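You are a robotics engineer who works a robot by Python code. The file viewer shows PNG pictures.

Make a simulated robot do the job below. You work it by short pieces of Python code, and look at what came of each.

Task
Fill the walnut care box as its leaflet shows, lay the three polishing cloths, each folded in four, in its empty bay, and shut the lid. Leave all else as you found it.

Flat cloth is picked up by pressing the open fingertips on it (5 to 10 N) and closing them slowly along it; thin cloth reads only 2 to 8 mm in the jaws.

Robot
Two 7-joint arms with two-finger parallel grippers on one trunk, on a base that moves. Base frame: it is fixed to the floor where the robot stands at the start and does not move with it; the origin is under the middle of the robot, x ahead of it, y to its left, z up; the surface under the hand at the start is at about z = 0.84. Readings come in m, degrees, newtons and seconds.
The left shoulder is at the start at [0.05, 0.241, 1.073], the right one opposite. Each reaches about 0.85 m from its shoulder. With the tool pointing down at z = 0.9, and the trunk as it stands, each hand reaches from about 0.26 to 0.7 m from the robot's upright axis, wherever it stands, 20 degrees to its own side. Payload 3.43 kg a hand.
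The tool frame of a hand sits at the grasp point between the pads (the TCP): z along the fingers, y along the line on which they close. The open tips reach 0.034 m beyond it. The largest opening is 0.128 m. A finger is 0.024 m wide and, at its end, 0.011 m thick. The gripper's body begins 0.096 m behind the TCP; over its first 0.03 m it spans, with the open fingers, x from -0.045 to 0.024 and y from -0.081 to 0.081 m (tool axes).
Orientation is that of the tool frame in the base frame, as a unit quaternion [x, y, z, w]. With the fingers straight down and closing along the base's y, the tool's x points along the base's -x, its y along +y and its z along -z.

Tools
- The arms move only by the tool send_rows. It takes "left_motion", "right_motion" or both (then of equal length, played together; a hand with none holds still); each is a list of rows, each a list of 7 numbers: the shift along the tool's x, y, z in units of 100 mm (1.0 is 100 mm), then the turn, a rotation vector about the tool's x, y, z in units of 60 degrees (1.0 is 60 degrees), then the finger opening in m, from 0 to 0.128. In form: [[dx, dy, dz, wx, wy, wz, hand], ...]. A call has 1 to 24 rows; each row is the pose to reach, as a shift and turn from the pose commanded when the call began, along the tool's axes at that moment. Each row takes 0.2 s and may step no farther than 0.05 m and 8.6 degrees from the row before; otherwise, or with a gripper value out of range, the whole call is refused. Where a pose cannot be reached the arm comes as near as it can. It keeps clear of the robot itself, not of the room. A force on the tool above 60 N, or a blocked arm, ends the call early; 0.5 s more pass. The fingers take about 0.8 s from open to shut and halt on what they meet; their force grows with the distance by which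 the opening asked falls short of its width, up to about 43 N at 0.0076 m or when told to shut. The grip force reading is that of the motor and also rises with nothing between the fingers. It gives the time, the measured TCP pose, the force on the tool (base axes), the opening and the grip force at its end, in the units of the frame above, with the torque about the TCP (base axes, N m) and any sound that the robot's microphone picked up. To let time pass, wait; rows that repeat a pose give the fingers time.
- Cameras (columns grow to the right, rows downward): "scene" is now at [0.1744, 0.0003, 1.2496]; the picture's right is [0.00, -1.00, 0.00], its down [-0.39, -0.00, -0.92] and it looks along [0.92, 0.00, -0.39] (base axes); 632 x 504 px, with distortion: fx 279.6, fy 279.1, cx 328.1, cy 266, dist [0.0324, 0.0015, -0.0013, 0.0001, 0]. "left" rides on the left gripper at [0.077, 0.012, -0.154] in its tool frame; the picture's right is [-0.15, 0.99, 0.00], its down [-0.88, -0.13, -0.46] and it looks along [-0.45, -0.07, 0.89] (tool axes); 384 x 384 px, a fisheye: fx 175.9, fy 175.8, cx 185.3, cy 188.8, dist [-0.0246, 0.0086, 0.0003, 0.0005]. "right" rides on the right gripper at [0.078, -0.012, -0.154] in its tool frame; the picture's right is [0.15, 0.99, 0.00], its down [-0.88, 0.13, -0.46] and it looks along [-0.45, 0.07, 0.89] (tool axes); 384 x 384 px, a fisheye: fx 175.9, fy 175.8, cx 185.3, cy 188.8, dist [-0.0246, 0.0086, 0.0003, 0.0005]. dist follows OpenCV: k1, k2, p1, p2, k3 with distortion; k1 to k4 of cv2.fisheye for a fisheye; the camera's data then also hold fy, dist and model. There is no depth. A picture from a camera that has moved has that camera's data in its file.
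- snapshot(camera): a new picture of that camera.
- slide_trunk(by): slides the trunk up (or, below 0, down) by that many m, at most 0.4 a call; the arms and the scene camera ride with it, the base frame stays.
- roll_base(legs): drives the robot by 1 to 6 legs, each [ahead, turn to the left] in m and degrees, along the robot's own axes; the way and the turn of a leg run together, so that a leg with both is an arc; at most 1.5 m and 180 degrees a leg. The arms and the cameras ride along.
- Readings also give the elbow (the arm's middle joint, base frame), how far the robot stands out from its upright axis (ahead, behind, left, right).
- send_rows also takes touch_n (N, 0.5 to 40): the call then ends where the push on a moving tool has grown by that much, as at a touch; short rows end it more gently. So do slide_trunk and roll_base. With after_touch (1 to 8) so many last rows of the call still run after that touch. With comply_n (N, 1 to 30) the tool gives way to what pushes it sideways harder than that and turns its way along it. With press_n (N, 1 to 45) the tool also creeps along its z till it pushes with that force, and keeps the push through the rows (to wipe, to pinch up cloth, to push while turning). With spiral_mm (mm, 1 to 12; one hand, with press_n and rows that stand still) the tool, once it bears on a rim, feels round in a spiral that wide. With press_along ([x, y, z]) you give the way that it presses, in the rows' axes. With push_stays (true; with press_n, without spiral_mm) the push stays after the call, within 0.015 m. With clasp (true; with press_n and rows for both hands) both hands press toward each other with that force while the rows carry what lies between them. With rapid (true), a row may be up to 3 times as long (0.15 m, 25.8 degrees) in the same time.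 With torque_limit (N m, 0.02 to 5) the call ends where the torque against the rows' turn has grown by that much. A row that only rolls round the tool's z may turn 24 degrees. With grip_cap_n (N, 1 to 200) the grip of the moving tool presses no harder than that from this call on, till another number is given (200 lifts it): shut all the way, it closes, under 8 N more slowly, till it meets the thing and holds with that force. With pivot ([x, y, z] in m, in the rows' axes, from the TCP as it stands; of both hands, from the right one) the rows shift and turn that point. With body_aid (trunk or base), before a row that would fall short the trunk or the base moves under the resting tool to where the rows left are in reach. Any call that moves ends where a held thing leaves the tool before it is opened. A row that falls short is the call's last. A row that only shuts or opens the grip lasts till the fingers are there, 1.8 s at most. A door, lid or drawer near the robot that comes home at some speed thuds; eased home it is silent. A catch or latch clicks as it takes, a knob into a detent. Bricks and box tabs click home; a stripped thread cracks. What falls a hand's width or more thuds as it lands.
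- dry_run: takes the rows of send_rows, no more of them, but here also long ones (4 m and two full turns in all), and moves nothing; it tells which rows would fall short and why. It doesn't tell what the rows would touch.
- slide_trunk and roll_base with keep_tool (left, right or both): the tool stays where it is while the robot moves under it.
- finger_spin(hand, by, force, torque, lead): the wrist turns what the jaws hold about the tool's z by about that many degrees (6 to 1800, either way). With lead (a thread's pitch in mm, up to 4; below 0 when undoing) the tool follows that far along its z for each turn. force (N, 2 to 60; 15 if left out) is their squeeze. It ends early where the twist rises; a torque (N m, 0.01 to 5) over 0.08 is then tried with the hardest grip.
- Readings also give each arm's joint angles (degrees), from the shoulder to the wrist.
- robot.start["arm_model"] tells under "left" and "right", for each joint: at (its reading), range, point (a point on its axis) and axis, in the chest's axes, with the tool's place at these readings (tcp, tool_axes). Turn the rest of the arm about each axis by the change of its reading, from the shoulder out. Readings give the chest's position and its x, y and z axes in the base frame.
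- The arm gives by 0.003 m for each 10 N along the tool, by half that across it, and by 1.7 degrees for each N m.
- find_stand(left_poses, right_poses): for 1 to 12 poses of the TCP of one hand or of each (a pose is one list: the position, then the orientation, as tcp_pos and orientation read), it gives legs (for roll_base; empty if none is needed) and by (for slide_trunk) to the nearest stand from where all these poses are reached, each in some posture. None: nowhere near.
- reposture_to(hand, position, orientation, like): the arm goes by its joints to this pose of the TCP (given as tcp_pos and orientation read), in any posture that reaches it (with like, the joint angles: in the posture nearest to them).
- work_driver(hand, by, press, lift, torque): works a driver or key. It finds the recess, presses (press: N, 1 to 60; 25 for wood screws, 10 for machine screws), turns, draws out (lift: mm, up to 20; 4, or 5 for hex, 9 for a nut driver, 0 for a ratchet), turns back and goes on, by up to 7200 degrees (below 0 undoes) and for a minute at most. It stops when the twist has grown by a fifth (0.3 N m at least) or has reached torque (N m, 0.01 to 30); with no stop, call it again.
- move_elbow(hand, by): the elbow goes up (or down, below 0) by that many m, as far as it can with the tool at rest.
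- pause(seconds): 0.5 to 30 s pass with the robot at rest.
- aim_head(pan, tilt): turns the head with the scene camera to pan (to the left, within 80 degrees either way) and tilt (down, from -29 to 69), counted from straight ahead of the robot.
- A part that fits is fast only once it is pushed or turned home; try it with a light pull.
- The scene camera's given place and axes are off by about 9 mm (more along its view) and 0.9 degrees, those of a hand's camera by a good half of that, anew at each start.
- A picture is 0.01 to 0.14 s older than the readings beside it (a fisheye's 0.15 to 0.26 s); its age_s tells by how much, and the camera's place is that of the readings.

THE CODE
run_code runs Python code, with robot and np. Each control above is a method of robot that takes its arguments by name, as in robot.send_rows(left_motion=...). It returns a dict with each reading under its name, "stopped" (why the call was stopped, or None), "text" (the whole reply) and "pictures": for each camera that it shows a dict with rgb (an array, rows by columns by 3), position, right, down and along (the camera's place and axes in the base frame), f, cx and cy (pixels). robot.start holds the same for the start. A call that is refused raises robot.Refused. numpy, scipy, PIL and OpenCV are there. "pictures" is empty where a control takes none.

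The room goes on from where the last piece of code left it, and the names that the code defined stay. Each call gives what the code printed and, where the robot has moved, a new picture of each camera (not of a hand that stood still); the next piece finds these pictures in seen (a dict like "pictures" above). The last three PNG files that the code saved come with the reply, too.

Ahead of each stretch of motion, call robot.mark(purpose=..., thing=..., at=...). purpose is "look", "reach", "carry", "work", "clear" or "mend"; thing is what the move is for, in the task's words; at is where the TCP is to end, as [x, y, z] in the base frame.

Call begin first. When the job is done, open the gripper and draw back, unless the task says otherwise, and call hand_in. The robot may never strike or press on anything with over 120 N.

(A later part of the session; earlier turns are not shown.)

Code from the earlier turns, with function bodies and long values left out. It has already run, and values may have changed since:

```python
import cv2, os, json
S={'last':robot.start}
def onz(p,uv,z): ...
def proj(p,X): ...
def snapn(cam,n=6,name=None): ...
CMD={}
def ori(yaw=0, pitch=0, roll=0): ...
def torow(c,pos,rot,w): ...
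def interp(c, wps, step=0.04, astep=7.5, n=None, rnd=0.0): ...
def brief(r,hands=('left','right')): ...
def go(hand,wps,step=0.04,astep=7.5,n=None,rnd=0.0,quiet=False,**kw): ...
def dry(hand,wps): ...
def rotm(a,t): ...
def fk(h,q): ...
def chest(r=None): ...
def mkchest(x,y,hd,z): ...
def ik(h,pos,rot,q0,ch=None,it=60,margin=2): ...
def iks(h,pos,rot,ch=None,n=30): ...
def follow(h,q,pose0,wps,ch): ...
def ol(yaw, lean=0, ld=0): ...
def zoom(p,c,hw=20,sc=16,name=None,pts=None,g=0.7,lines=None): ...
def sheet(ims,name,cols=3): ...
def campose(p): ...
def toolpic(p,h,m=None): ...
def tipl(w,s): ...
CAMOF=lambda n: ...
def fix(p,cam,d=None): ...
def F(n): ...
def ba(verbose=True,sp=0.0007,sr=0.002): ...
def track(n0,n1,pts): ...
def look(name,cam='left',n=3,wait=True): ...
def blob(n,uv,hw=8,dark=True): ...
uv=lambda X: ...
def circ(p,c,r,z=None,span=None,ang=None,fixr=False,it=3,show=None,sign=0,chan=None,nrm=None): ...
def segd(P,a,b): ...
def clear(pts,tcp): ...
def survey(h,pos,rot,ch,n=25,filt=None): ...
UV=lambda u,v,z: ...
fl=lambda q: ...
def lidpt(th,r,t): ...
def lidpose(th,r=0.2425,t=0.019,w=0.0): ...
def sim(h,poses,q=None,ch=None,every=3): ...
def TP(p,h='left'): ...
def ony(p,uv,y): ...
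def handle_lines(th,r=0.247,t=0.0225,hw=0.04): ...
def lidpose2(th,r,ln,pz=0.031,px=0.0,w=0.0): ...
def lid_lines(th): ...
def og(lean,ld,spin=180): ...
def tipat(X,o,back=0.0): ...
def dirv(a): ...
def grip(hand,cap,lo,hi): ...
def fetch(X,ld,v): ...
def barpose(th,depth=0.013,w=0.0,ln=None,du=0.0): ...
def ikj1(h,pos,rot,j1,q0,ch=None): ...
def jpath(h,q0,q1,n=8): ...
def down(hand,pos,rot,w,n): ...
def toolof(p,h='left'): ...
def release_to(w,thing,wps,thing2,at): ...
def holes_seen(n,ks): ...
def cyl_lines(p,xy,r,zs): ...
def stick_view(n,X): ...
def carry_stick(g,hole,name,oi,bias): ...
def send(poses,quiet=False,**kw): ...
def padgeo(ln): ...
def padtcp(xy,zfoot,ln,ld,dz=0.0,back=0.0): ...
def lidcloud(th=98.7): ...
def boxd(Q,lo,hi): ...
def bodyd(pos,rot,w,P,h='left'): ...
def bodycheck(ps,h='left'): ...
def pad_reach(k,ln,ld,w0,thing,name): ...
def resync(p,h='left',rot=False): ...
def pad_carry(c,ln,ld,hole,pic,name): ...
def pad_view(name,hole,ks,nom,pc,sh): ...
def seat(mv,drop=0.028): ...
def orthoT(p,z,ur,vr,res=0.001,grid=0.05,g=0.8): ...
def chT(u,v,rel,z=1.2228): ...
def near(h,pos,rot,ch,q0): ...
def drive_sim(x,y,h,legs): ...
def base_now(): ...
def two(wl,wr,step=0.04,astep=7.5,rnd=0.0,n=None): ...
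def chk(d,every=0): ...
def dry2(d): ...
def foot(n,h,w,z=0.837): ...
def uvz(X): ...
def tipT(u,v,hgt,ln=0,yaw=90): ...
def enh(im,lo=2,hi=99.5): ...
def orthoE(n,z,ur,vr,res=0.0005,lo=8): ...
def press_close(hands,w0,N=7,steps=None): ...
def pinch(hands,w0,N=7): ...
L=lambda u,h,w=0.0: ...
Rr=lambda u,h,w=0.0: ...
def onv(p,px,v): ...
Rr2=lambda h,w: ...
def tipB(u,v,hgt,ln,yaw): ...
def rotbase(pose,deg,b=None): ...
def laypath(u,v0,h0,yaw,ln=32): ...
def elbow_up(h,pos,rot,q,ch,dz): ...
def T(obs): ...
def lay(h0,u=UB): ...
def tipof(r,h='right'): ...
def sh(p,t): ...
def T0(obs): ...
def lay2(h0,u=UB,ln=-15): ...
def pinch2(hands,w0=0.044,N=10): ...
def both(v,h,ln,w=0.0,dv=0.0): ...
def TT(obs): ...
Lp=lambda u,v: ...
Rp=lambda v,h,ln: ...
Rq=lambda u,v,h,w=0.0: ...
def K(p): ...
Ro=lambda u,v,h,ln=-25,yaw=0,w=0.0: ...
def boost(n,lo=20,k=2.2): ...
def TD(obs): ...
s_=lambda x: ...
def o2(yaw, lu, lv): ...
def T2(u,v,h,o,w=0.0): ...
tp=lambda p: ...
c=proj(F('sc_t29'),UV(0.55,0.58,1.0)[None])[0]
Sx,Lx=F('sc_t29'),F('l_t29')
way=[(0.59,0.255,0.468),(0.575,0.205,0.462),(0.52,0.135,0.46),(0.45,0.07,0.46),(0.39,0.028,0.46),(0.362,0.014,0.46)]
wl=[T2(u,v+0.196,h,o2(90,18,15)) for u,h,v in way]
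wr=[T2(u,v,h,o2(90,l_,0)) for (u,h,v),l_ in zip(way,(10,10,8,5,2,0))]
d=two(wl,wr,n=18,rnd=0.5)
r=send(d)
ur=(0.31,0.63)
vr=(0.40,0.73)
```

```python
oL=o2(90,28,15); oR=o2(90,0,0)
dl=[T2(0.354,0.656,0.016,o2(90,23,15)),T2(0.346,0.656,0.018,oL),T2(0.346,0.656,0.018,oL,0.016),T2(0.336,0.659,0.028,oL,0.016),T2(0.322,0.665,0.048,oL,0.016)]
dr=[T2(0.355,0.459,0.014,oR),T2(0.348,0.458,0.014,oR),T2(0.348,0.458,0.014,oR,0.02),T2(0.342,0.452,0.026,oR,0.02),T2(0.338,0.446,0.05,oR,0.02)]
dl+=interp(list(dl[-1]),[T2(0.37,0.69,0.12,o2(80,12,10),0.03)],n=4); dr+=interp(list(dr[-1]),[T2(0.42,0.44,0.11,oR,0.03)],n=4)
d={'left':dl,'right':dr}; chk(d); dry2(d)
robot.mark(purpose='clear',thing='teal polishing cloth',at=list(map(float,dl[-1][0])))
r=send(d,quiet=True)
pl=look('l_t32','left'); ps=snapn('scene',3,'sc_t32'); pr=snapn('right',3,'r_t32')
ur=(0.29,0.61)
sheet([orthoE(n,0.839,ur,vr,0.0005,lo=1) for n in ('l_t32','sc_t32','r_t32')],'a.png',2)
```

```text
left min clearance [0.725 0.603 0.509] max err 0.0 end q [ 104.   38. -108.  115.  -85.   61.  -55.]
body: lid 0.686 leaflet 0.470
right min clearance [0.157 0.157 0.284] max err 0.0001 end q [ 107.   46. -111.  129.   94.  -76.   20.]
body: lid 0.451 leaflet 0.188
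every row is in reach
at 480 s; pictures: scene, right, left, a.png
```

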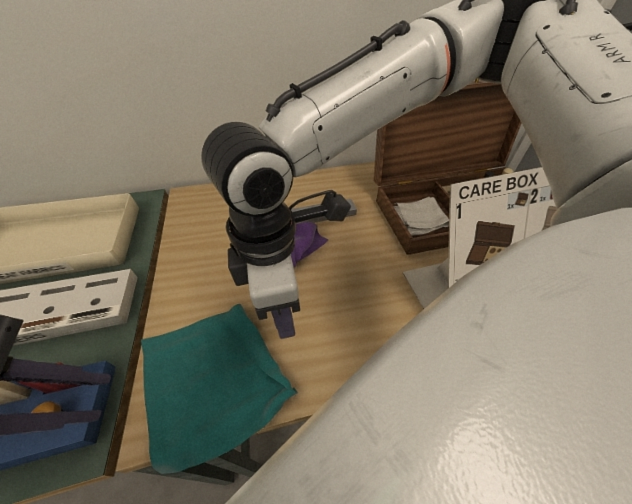

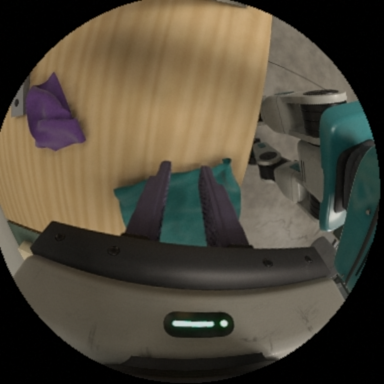

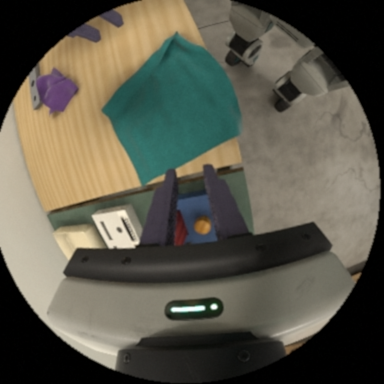

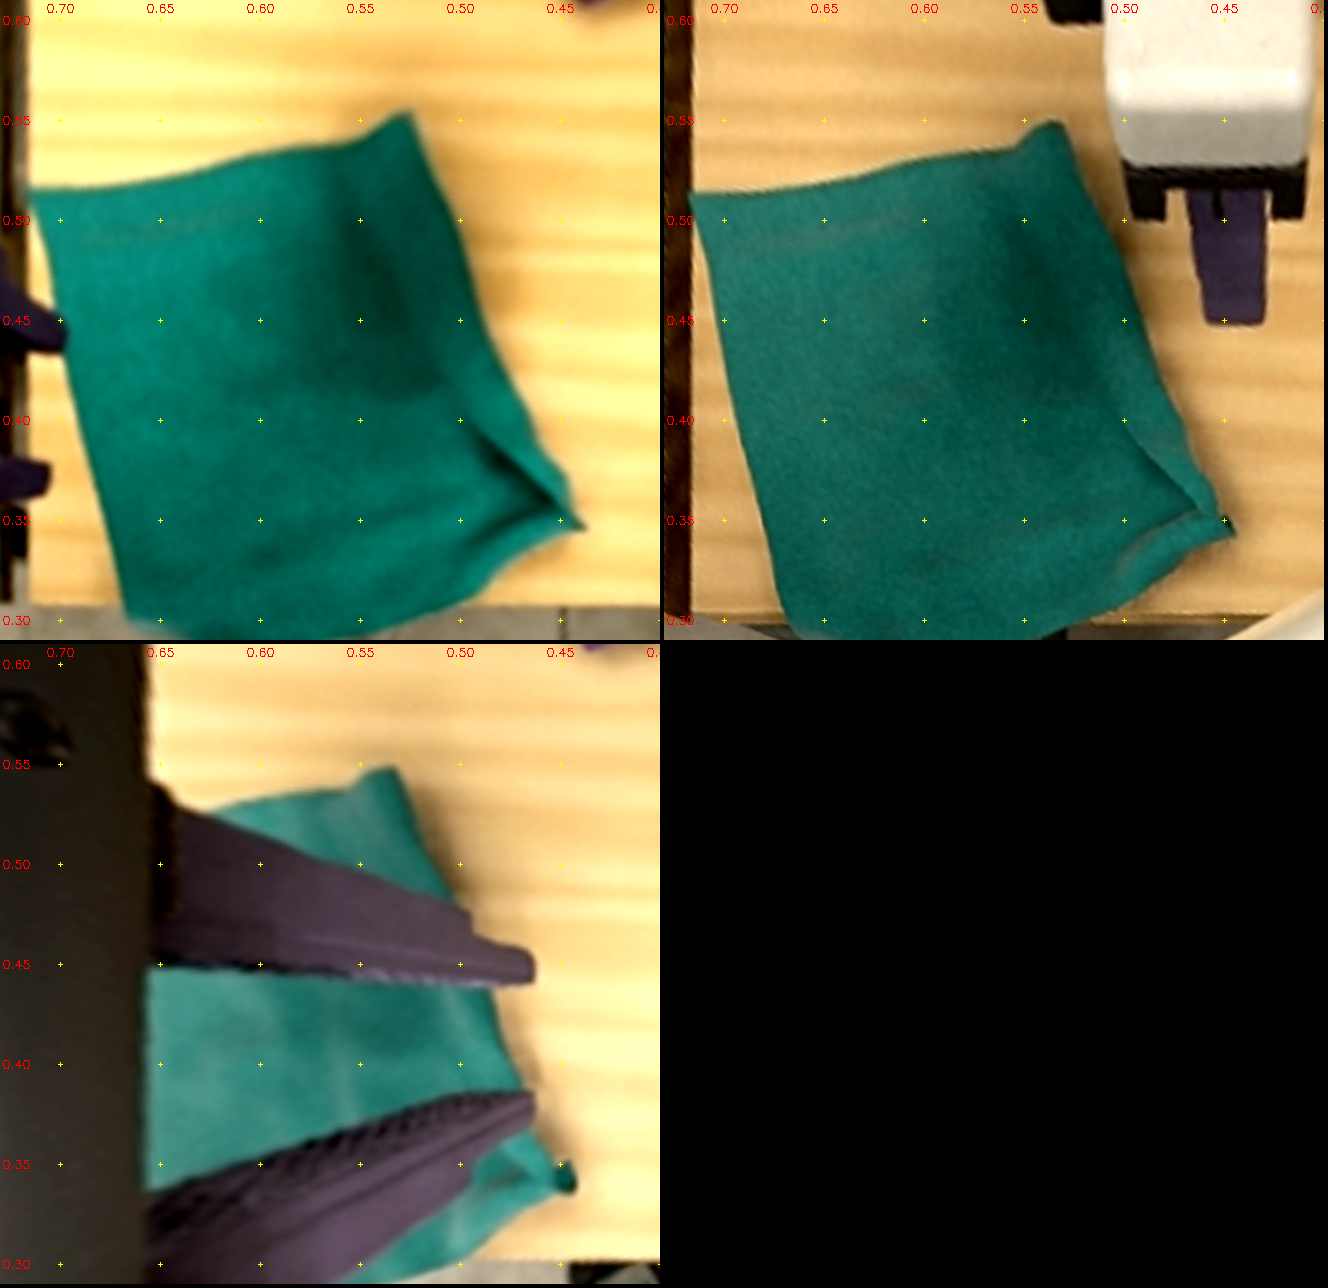

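```python
Lx=F('l_t32'); Sx=F('sc_t32')
def mask_teal(im):
    a=im.astype(float); return ((a[...,1]>a[...,0]*1.15)&(a[...,2]>a[...,0]*1.05))
def contourT(n,z,ur,vr,res=0.0005,mk=mask_teal):
    im=orthoT(F(n),z,ur,vr,res,grid=0,g=1.0); m=mk(cv2.GaussianBlur(im,(0,0),1.0)).astype(np.uint8)
    cs,_=cv2.findContours(m,cv2.RETR_EXTERNAL,cv2.CHAIN_APPROX_NONE); c=max(cs,key=cv2.contourArea)[:,0,:]
    return np.c_[ur[1]-c[:,1]*res,vr[1]-c[:,0]*res]
for n in ('l_t32','sc_t32'):
    c=contourT(n,0.837,(0.25,0.61),(0.40,0.75))
    print(n,'left edge',[(u,round(c[np.abs(c[:,0]-u)<0.001][:,1].max(),3)) for u in (0.51,0.49,0.40,0.35,0.32)],'far edge',[(v,round(c[np.abs(c[:,1]-v)<0.001][:,0].max(),3)) for v in (0.71,0.65,0.62,0.59,0.57)])
FP=(0.513,0.588); NP=(0.319,0.546)
for name,(tl_,tr_,yw) in {'Lfar12':(FP,NP,12),'Rfar192':(NP,FP,192),'Rfar12':(NP,FP,12)}.items():
    d=two([(*tipT(*tl_,0.1,0,(yw+80)/2),0.044),(*tipT(*tl_,0.0,0,yw),0.044)],[(*tipT(*tr_,0.1,0,(yw+90)/2),0.044),(*tipT(*tr_,0.0,0,yw),0.044)])
    print('==',name); chk(d); dry2(d)
```

```text
l_t32 left edge [(0.51, np.float64(0.716)), (0.49, np.float64(0.708)), (0.4, np.float64(0.69)), (0.35, np.float64(0.677)), (0.32, np.float64(0.67))] far edge [(0.71, np.float64(0.516)), (0.65, np.float64(0.522)), (0.62, np.float64(0.528)), (0.59, np.float64(0.535)), (0.57, np.float64(0.537))]
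sc_t32 left edge [(0.51, np.float64(0.718)), (0.49, np.float64(0.712)), (0.4, np.float64(0.694)), (0.35, np.float64(0.681)), (0.32, np.float64(0.675))] far edge [(0.71, np.float64(0.514)), (0.65, np.float64(0.518)), (0.62, np.float64(0.526)), (0.59, np.float64(0.532)), (0.57, np.float64(0.534))]
== Lfar12
left min clearance [0.625 0.431 0.431] max err 0.0001 end q [  84.  -12. -108.   51.  -84.   73. -135.]
body: lid 0.485 leaflet 0.358
right min clearance [0.191 0.193 0.304] max err 0.0 end q [  93.   13. -117.  117.   80.  -65.  123.]
body: lid 0.479 leaflet 0.215
every row is in reach
== Rfar192
left min clearance [0.704 0.421 0.393] max err 0.0 end q [  94.    2. -117.  108.  -94.   63.   88.]
body: lid 0.561 leaflet 0.321
right min clearance [0.184 0.187 0.302] max err 0.0 end q [  88.   20. -110.   82.   91.  -70. -100.]
body: lid 0.436 leaflet 0.201
every row is in reach
== Rfar12
left min clearance [0.706 0.421 0.393] max err 0.0 end q [  92.    3. -115.  108.  -96.   66.  -92.]
body: lid 0.586 leaflet 0.333
right min clearance [0.188 0.19  0.31 ] max err 0.0 end q [  92.   18. -115.   82.   95.  -66.   80.]
body: lid 0.457 leaflet 0.210
every row is in reach
at 480 s; pictures: scene
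```

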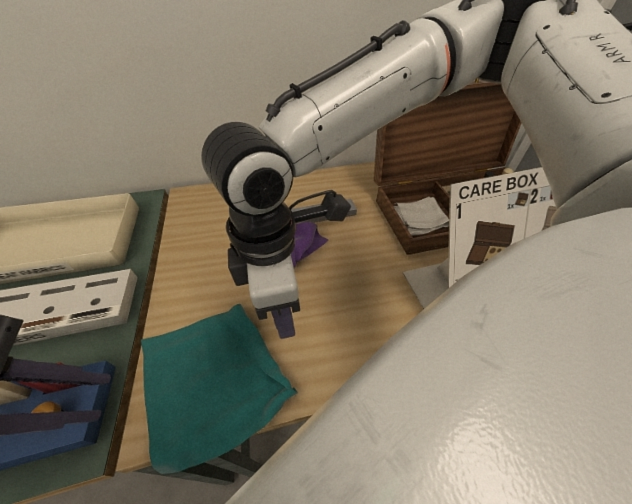

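```python
FP=(0.511,0.587); NP=(0.320,0.545)
d=two([(*tipT(0.335,0.60,0.085,0,35),0.044),(*tipT(*NP,0.035,0,12.5),0.044),(*tipT(*NP,0.006,0,12.5),0.044)],[(*tipT(0.52,0.52,0.085,0,35),0.044),(*tipT(*FP,0.035,0,12.5),0.044),(*tipT(*FP,0.006,0,12.5),0.044)],step=0.03,astep=7,rnd=0.5)
print([round(float(np.linalg.norm(a[0]-b[0])),2) for a,b in zip(d['left'],d['right'])]); dry2(d)
robot.mark(purpose='reach',thing='teal polishing cloth',at=list(map(float,d['right'][-1][0])))
r=send(d,quiet=True); print(r['stopped'],[l for l in r['text'].split('\n') if 'reach' in l])
r=pinch2(['left','right'])
pl=snapn('left',3,'l_t33'); pr=snapn('right',3,'r_t33')
sheet([orthoE(n,0.839,(0.27,0.59),vr,0.0005,lo=1) for n in ('l_t33','r_t33')],'a.png',2)
```

```text
[0.25, 0.23, 0.22, 0.21, 0.2, 0.2, 0.2, 0.2, 0.2, 0.19, 0.19, 0.19, 0.2]
every row is in reach
None []
pinched [('left', 0.8754, 10.2, 0.0023, 42.4), ('right', 0.8759, 8.8, 0.0042, 5.8)] 493.2
at 493 s; pictures: scene, right, left, a.png
```

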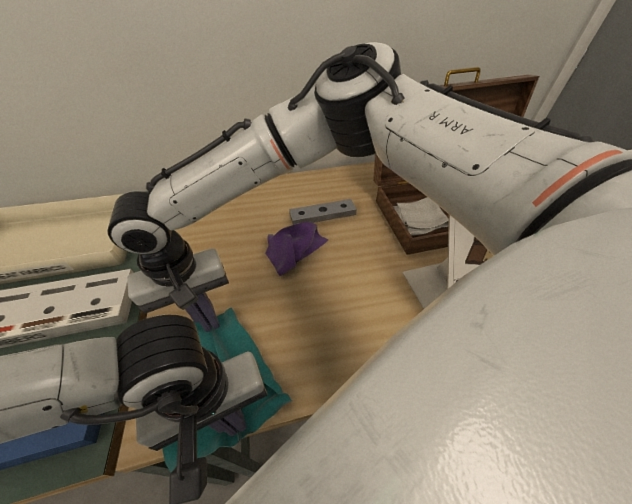

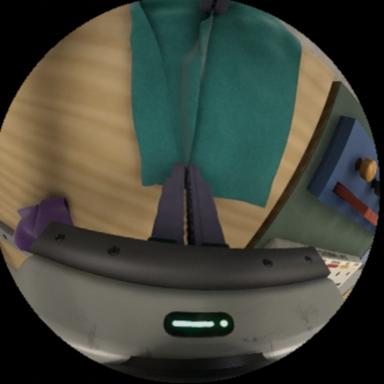

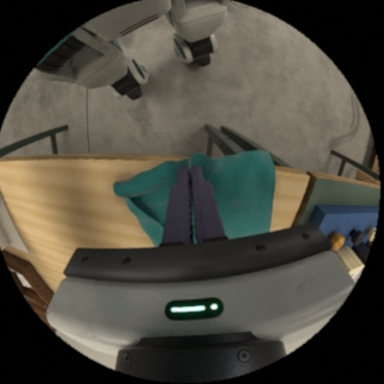

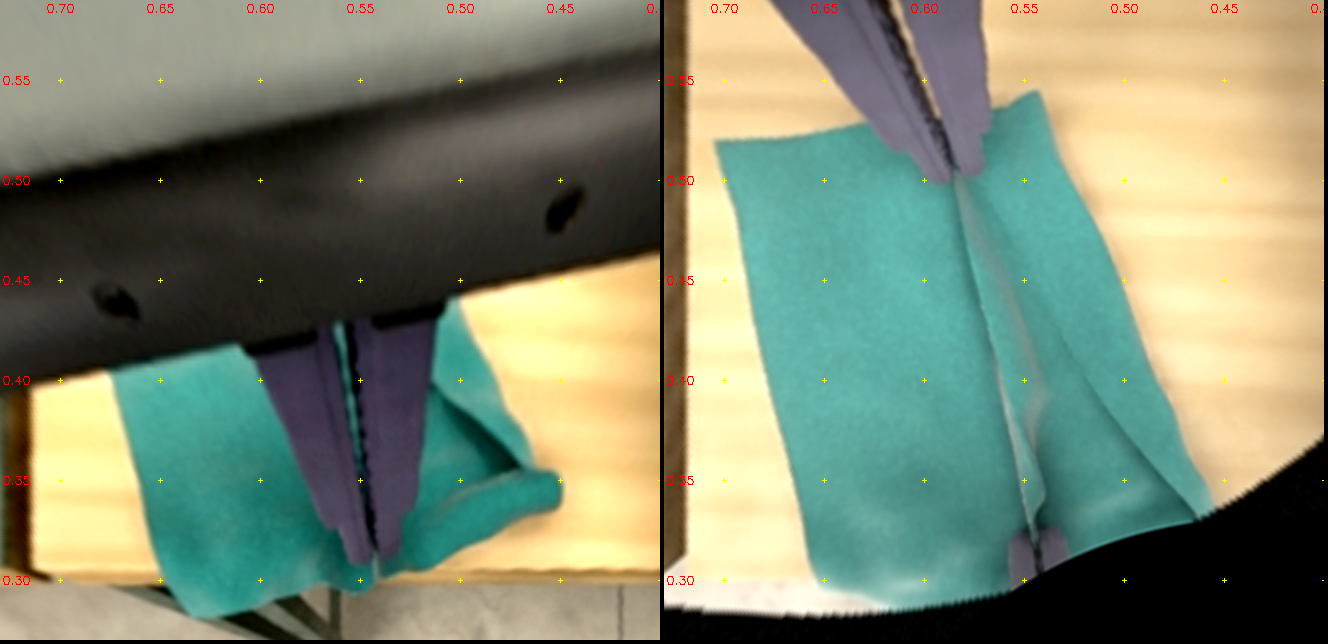

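```python
zoom(boost('r_t33',30,2.2),(180,130),(55,75),7,'a.png',g=1.0)
ps=snapn('scene',4,'sc_t33'); zoom(boost('sc_t33',10,2.8),(228,335),(35,35),13,'b.png',g=1.0)
zoom(boost('l_t32',30,2.5),(140,110),(45,60),9,'c.png',g=1.0)
```

```text
at 493 s; pictures: a.png, b.png, c.png
```

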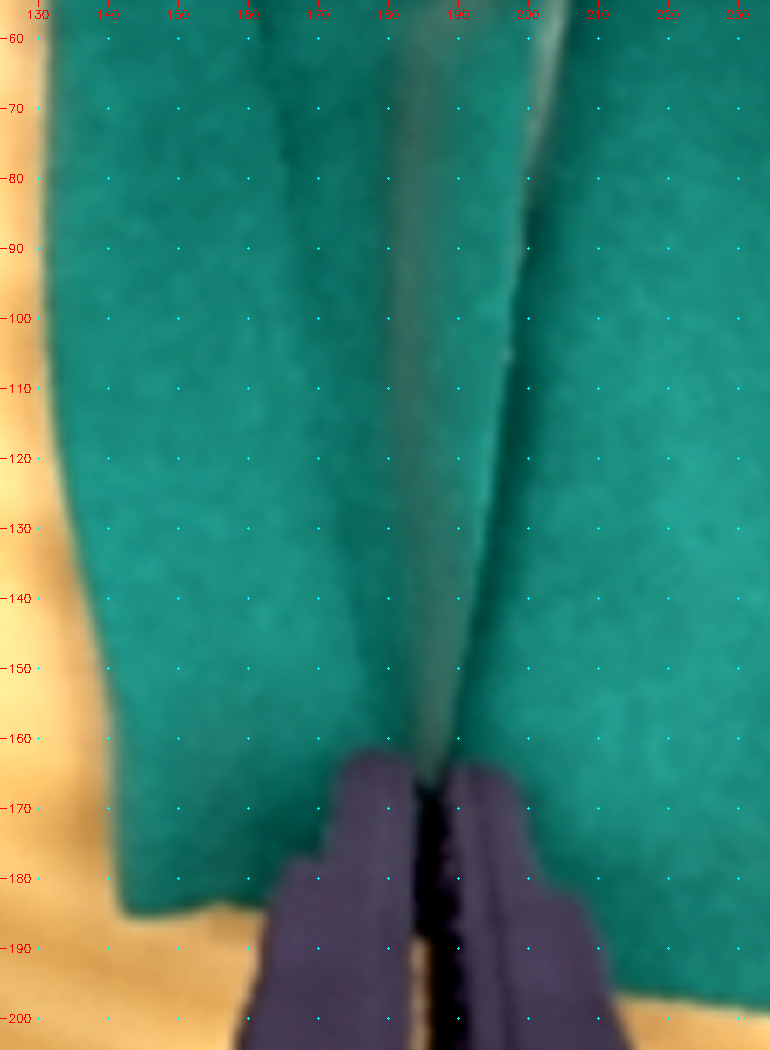

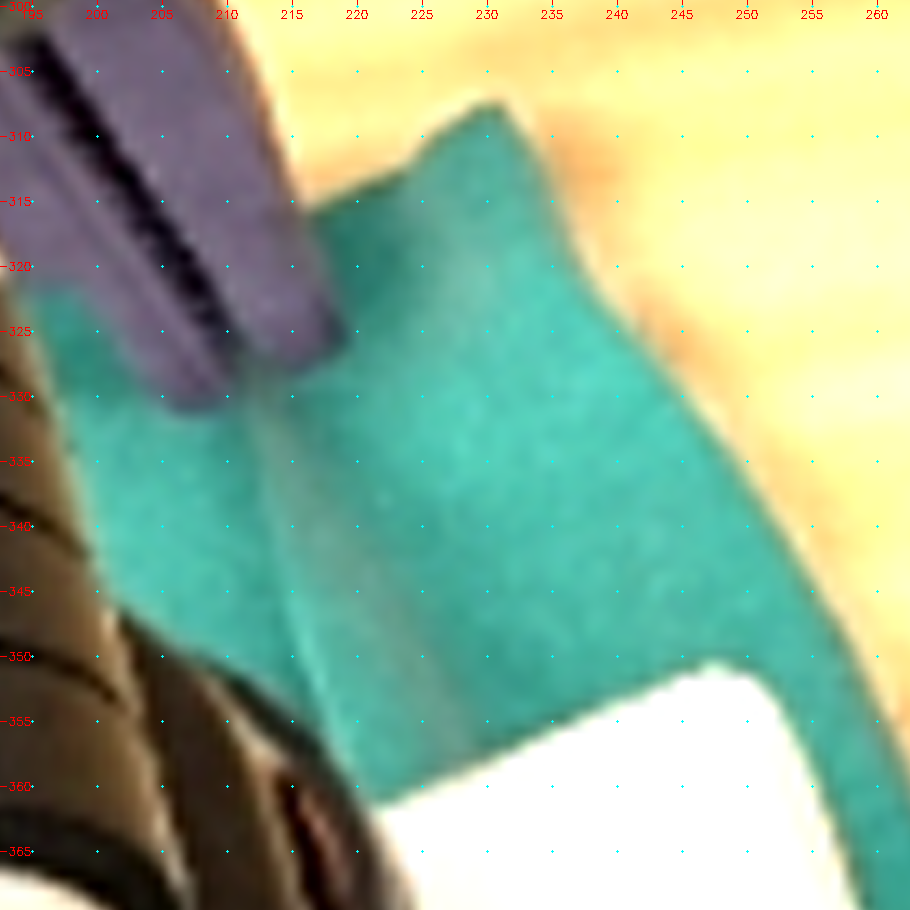

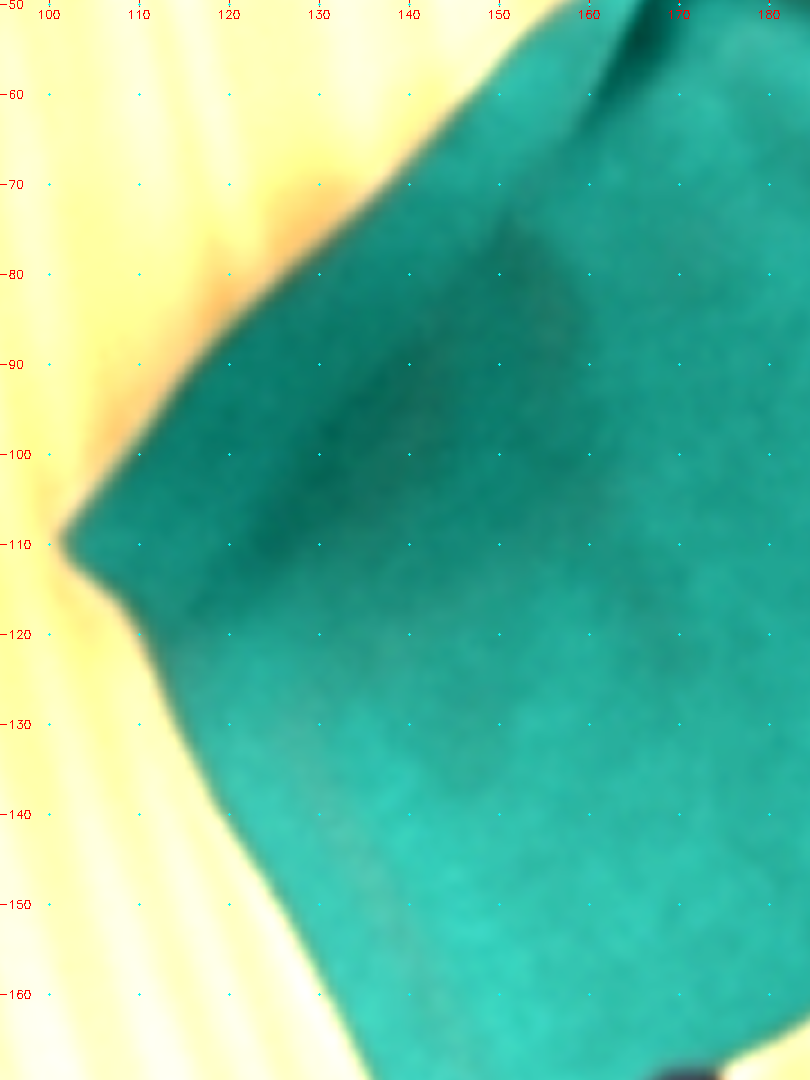

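```python
def pr_(uN,vN,uF,vF,h,yw,w=0.0): return (*tipT(uN,vN,h,0,yw),w),(*tipT(uF,vF,h,0,yw),w)
way=[pr_(0.325,0.543,0.517,0.582,0.008,11.5),pr_(0.35,0.53,0.545,0.548,0.008,5.5),pr_(0.372,0.515,0.567,0.515,0.006,0)]
d=two([w_[0] for w_ in way],[w_[1] for w_ in way],n=7,rnd=0.5); chk(d); dry2(d)
robot.mark(purpose='mend',thing='teal polishing cloth',at=list(map(float,d['right'][-1][0])))
r=send(d,quiet=True)
way=[pr_(0.372,0.515-0.022*s,0.567,0.515-0.022*s,0.004,0,w_) for s,w_ in [(0,0),(0,0),(0.3,0.013),(0.5,0.022),(0.75,0.032),(1,0.042)]]
r=send({'left':[w_[0] for w_ in way],'right':[w_[1] for w_ in way]},press_n=4,quiet=True); print(r['stopped'],[l for l in r['text'].split('\n') if 'reach' in l])
for h in CMD: CMD[h][0]=np.array(r[h+'_tcp_pos'])
way=[pr_(0.372,0.493,0.567,0.493,0.025,0,0.042),pr_(0.372,0.53,0.567,0.53,0.05,0,0.042),pr_(0.372,0.595,0.567,0.595,0.04,0,0.04)]
d=two([w_[0] for w_ in way],[w_[1] for w_ in way],step=0.025,rnd=0.5); dry2(d)
robot.mark(purpose='reach',thing='teal polishing cloth',at=list(map(float,d['right'][-1][0])))
r=send(d,quiet=True)
pl=look('l_t34','left'); ps=snapn('scene',3,'sc_t34'); pr=snapn('right',3,'r_t34')
ur=(0.29,0.62); vr=(0.38,0.70)
sheet([orthoE(n,0.837,ur,vr,0.0005,lo=1) for n in ('l_t34','r_t34')],'a.png',2)
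```

```text
left min clearance [0.67  0.377 0.359] max err 0.0 end q [  91.   -5. -112.   93.  -91.   68. -112.]
body: lid 0.533 leaflet 0.292
right min clearance [0.16  0.16  0.364] max err 0.0 end q [  93.   31. -116.   85.   95.  -66.   83.]
body: lid 0.397 leaflet 0.296
every row is in reach
None []
every row is in reach
at 499 s; pictures: scene, right, left, a.png
```

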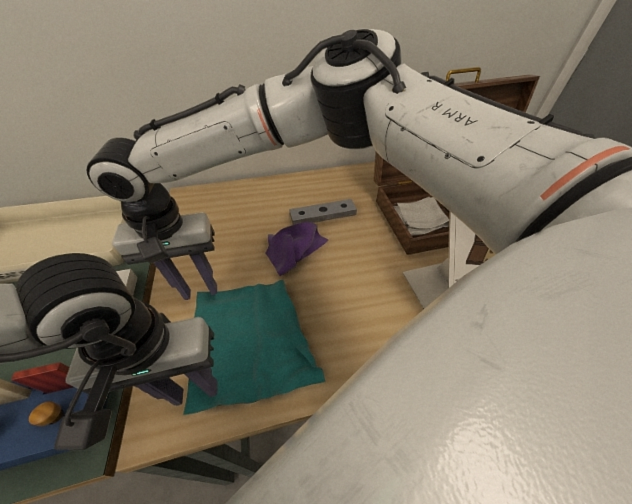

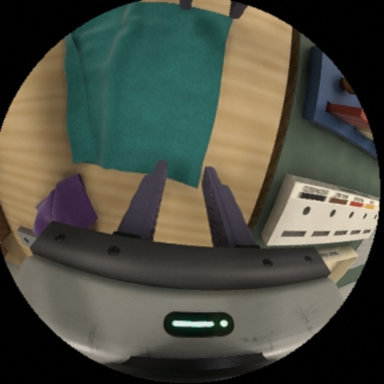

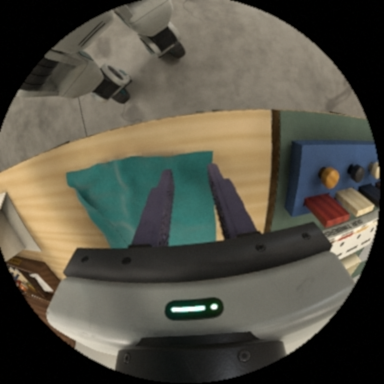

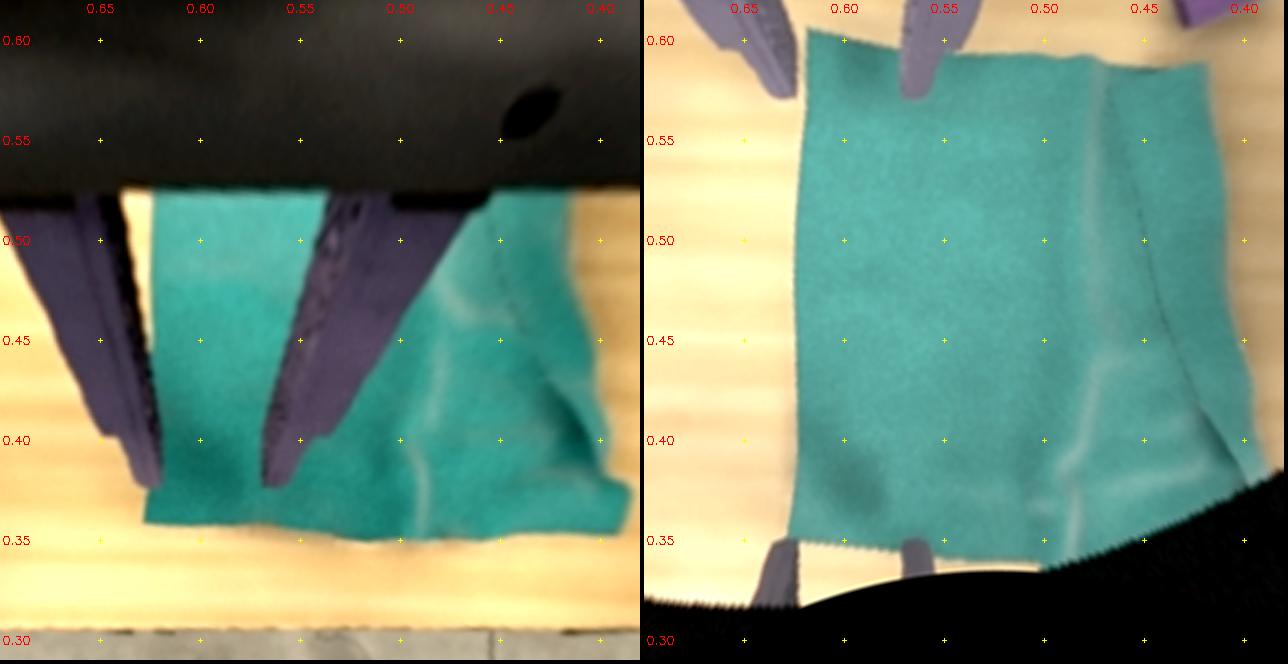

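```python
NP=(0.376,0.498); FP=(0.543,0.4965)
way=[pr_(0.375,0.52,0.55,0.52,0.035,0,0.038),pr_(*NP,*FP,0.022,0,0.036),pr_(*NP,*FP,0.006,0,0.036)]
d=two([w_[0] for w_ in way],[w_[1] for w_ in way],step=0.022,rnd=0.4); dry2(d)
robot.mark(purpose='reach',thing='teal polishing cloth',at=list(map(float,d['right'][-1][0])))
r=send(d,quiet=True); print(r['stopped'],[l for l in r['text'].split('\n') if 'reach' in l])
r=pinch2(['left','right'],0.036)
pl=snapn('left',3,'l_t35'); pr=snapn('right',3,'r_t35')
sheet([orthoE(n,0.837,ur,vr,0.0005,lo=1) for n in ('l_t35','r_t35')],'a.png',2)
```

```text
every row is in reach
None []
pinched [('left', 0.8753, 9.2, 0.0072, 34.1), ('right', 0.8755, 10.6, 0.0019, 37.7)] 503.9
at 504 s; pictures: scene, right, left, a.png
```

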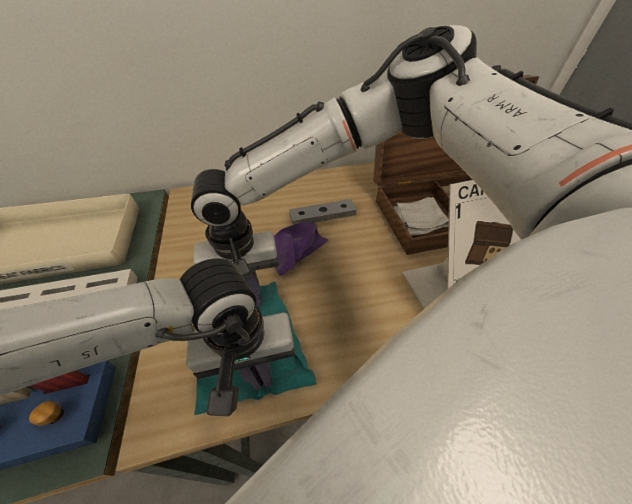

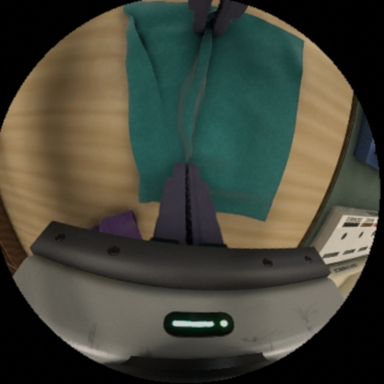

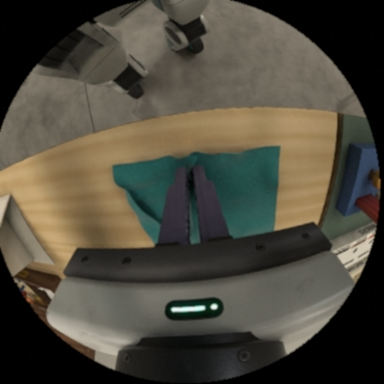

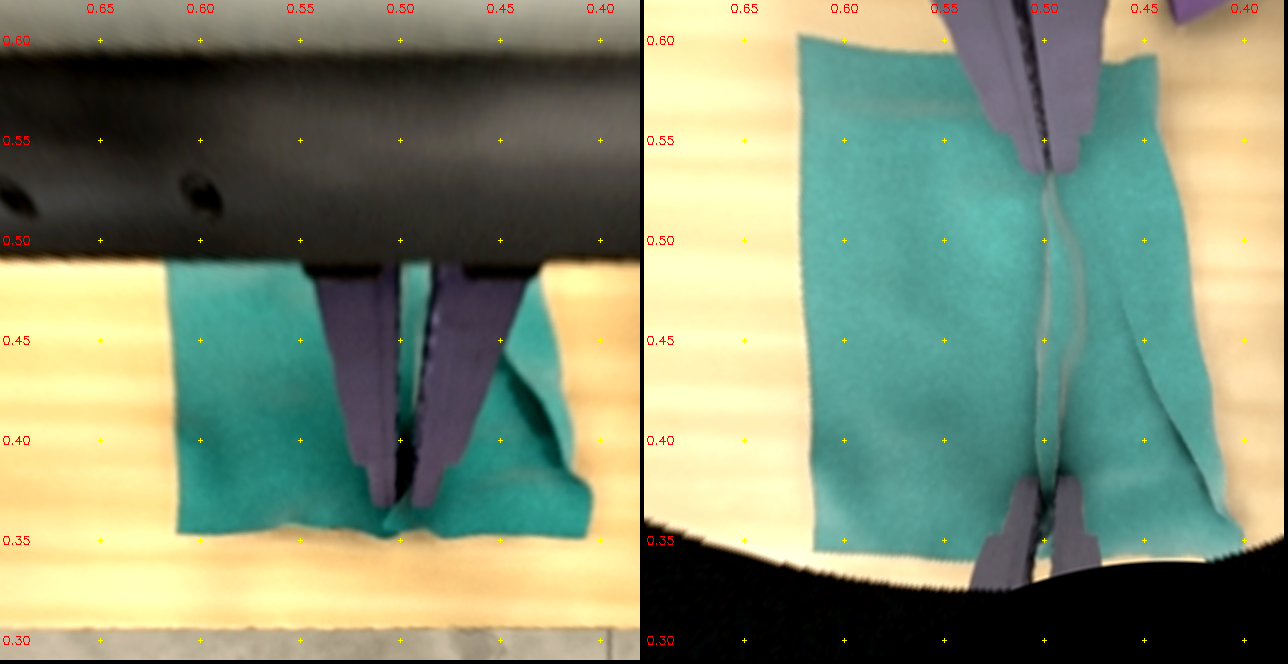

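```python
import inspect
a=snapn('scene',4,'scA1'); b=snapn('left',4,'lA1'); c=snapn('right',4,'rA1')
from PIL import Image
Image.fromarray(a['rgb']).resize((1264,1008),Image.LANCZOS).save('a.png')
Image.fromarray(np.hstack([b['rgb'],c['rgb']])).resize((1536,768),Image.LANCZOS).save('b.png')
```

```text
at 504 s; pictures: a.png, b.png
```

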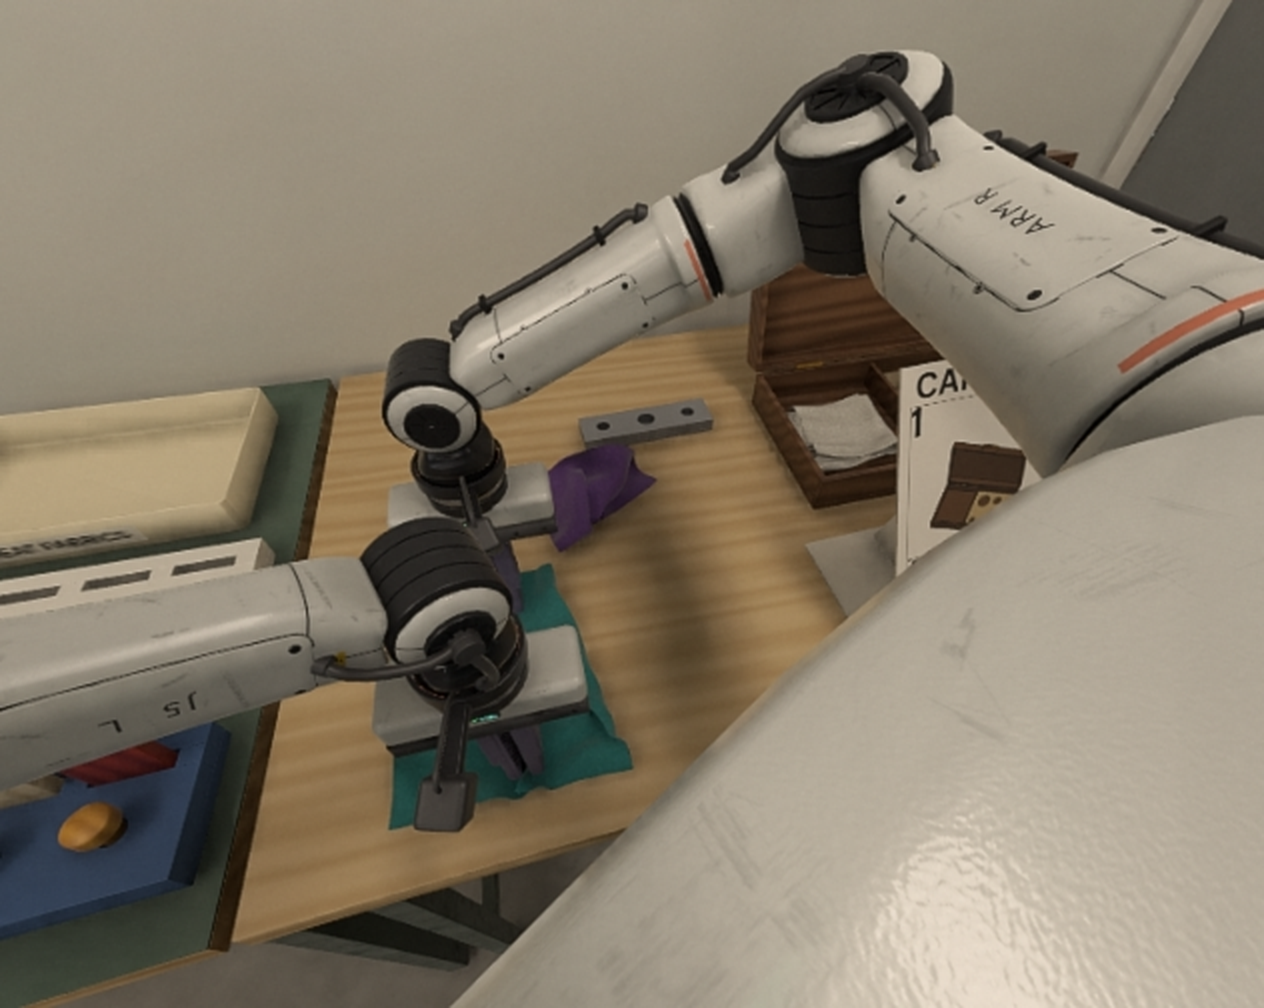

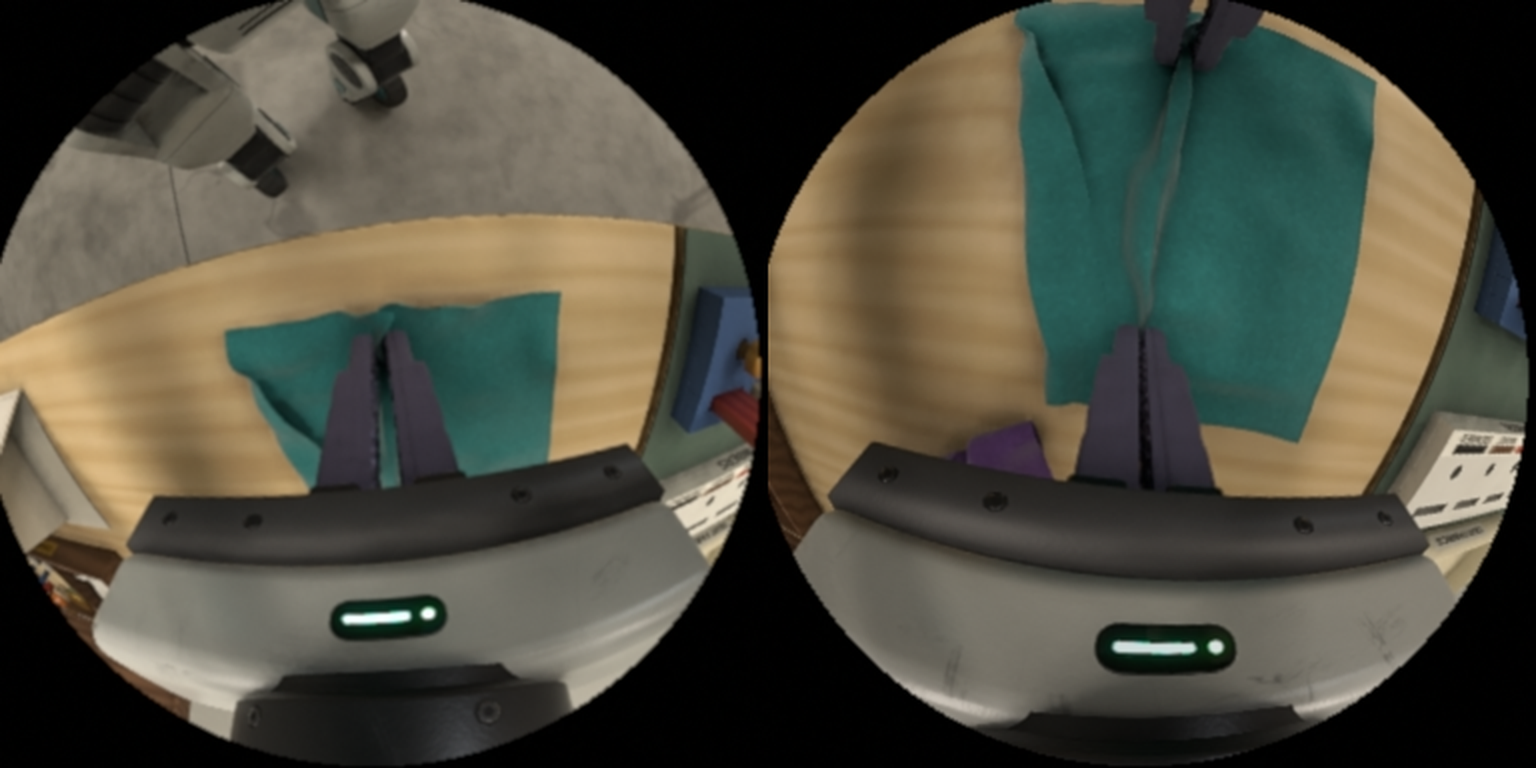

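```python
r=S['last']
print(uvz(tipof(r,'left')),uvz(tipof(r,'right')))
L,Rr=pr_(0.376,0.498,0.543,0.4965,0.135,0)
d=two([L],[Rr],step=0.025)
chk(d)
robot.mark(purpose='work',thing='teal polishing cloth (first fold: lift by its middle line)',at=[float(x) for x in Rr[0]])
r=send(d)
r=robot.pause(seconds=0.6); S['last']=r; brief(r)
a=snapn('scene',4,'scA2'); b=snapn('left',4,'lA2'); c=snapn('right',4,'rA2')
Image.fromarray(a['rgb']).resize((1264,1008),Image.LANCZOS).save('a.png')
Image.fromarray(np.hstack([b['rgb'],c['rgb']])).resize((1536,768),Image.LANCZOS).save('b.png')
```

```text
[0.3765 0.4981 0.8413] [0.5434 0.4969 0.8415]
left min clearance [0.659 0.363 0.342] max err 0.0 end q [ 101.   -4.  -98.   95.  -79.   81. -113.]
body: lid 0.521 leaflet 0.275
right min clearance [0.158 0.158 0.342] max err 0.0 end q [ 106.   38. -110.   98.  102.  -79.   86.]
body: lid 0.399 leaflet 0.272
t 505.6 stopped None
left [0.4543, 0.428, 1.006] [0.085, 0.996, 0.0, -0.001] F [-1.1, 1.5, -1.5] T [-0.21, -0.29, 0.06] w 0.0065 g 30.2 q [100.7, -4.1, -97.6, 95.2, -80.0, 80.8, -112.2] elb [0.371, 0.713, 1.286]
right [0.6188, 0.3967, 1.0056] [0.086, 0.996, 0.001, -0.003] F [-1.5, 1.9, -1.2] T [-0.24, -0.05, -0.02] w 0.0019 g 37.4 q [105.5, 38.7, -109.2, 98.1, 101.2, -79.2, 86.5] elb [0.533, 0.113, 1.294]
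  > left joints allow a turn about the tool's z of: [60.0, -280.0]
  > right joints allow a turn about the tool's z of: [100.0, -260.0]
t 506.2 stopped None
left [0.454, 0.428, 1.0059] [0.085, 0.996, 0.0, -0.001] F [-1.0, 1.5, -1.3] T [-0.23, -0.3, 0.06] w 0.0065 g 30.2 q [100.7, -4.2, -97.6, 95.2, -80.0, 80.9, -112.2] elb [0.371, 0.713, 1.287]
right [0.6188, 0.397, 1.0052] [0.086, 0.996, 0.001, -0.003] F [-1.8, 1.3, -1.7] T [-0.14, -0.1, -0.04] w 0.0019 g 37.8 q [105.5, 38.6, -109.2, 98.1, 101.1, -79.1, 86.5] elb [0.533, 0.113, 1.294]
at 508 s; pictures: scene, right, left, a.png, b.png
```

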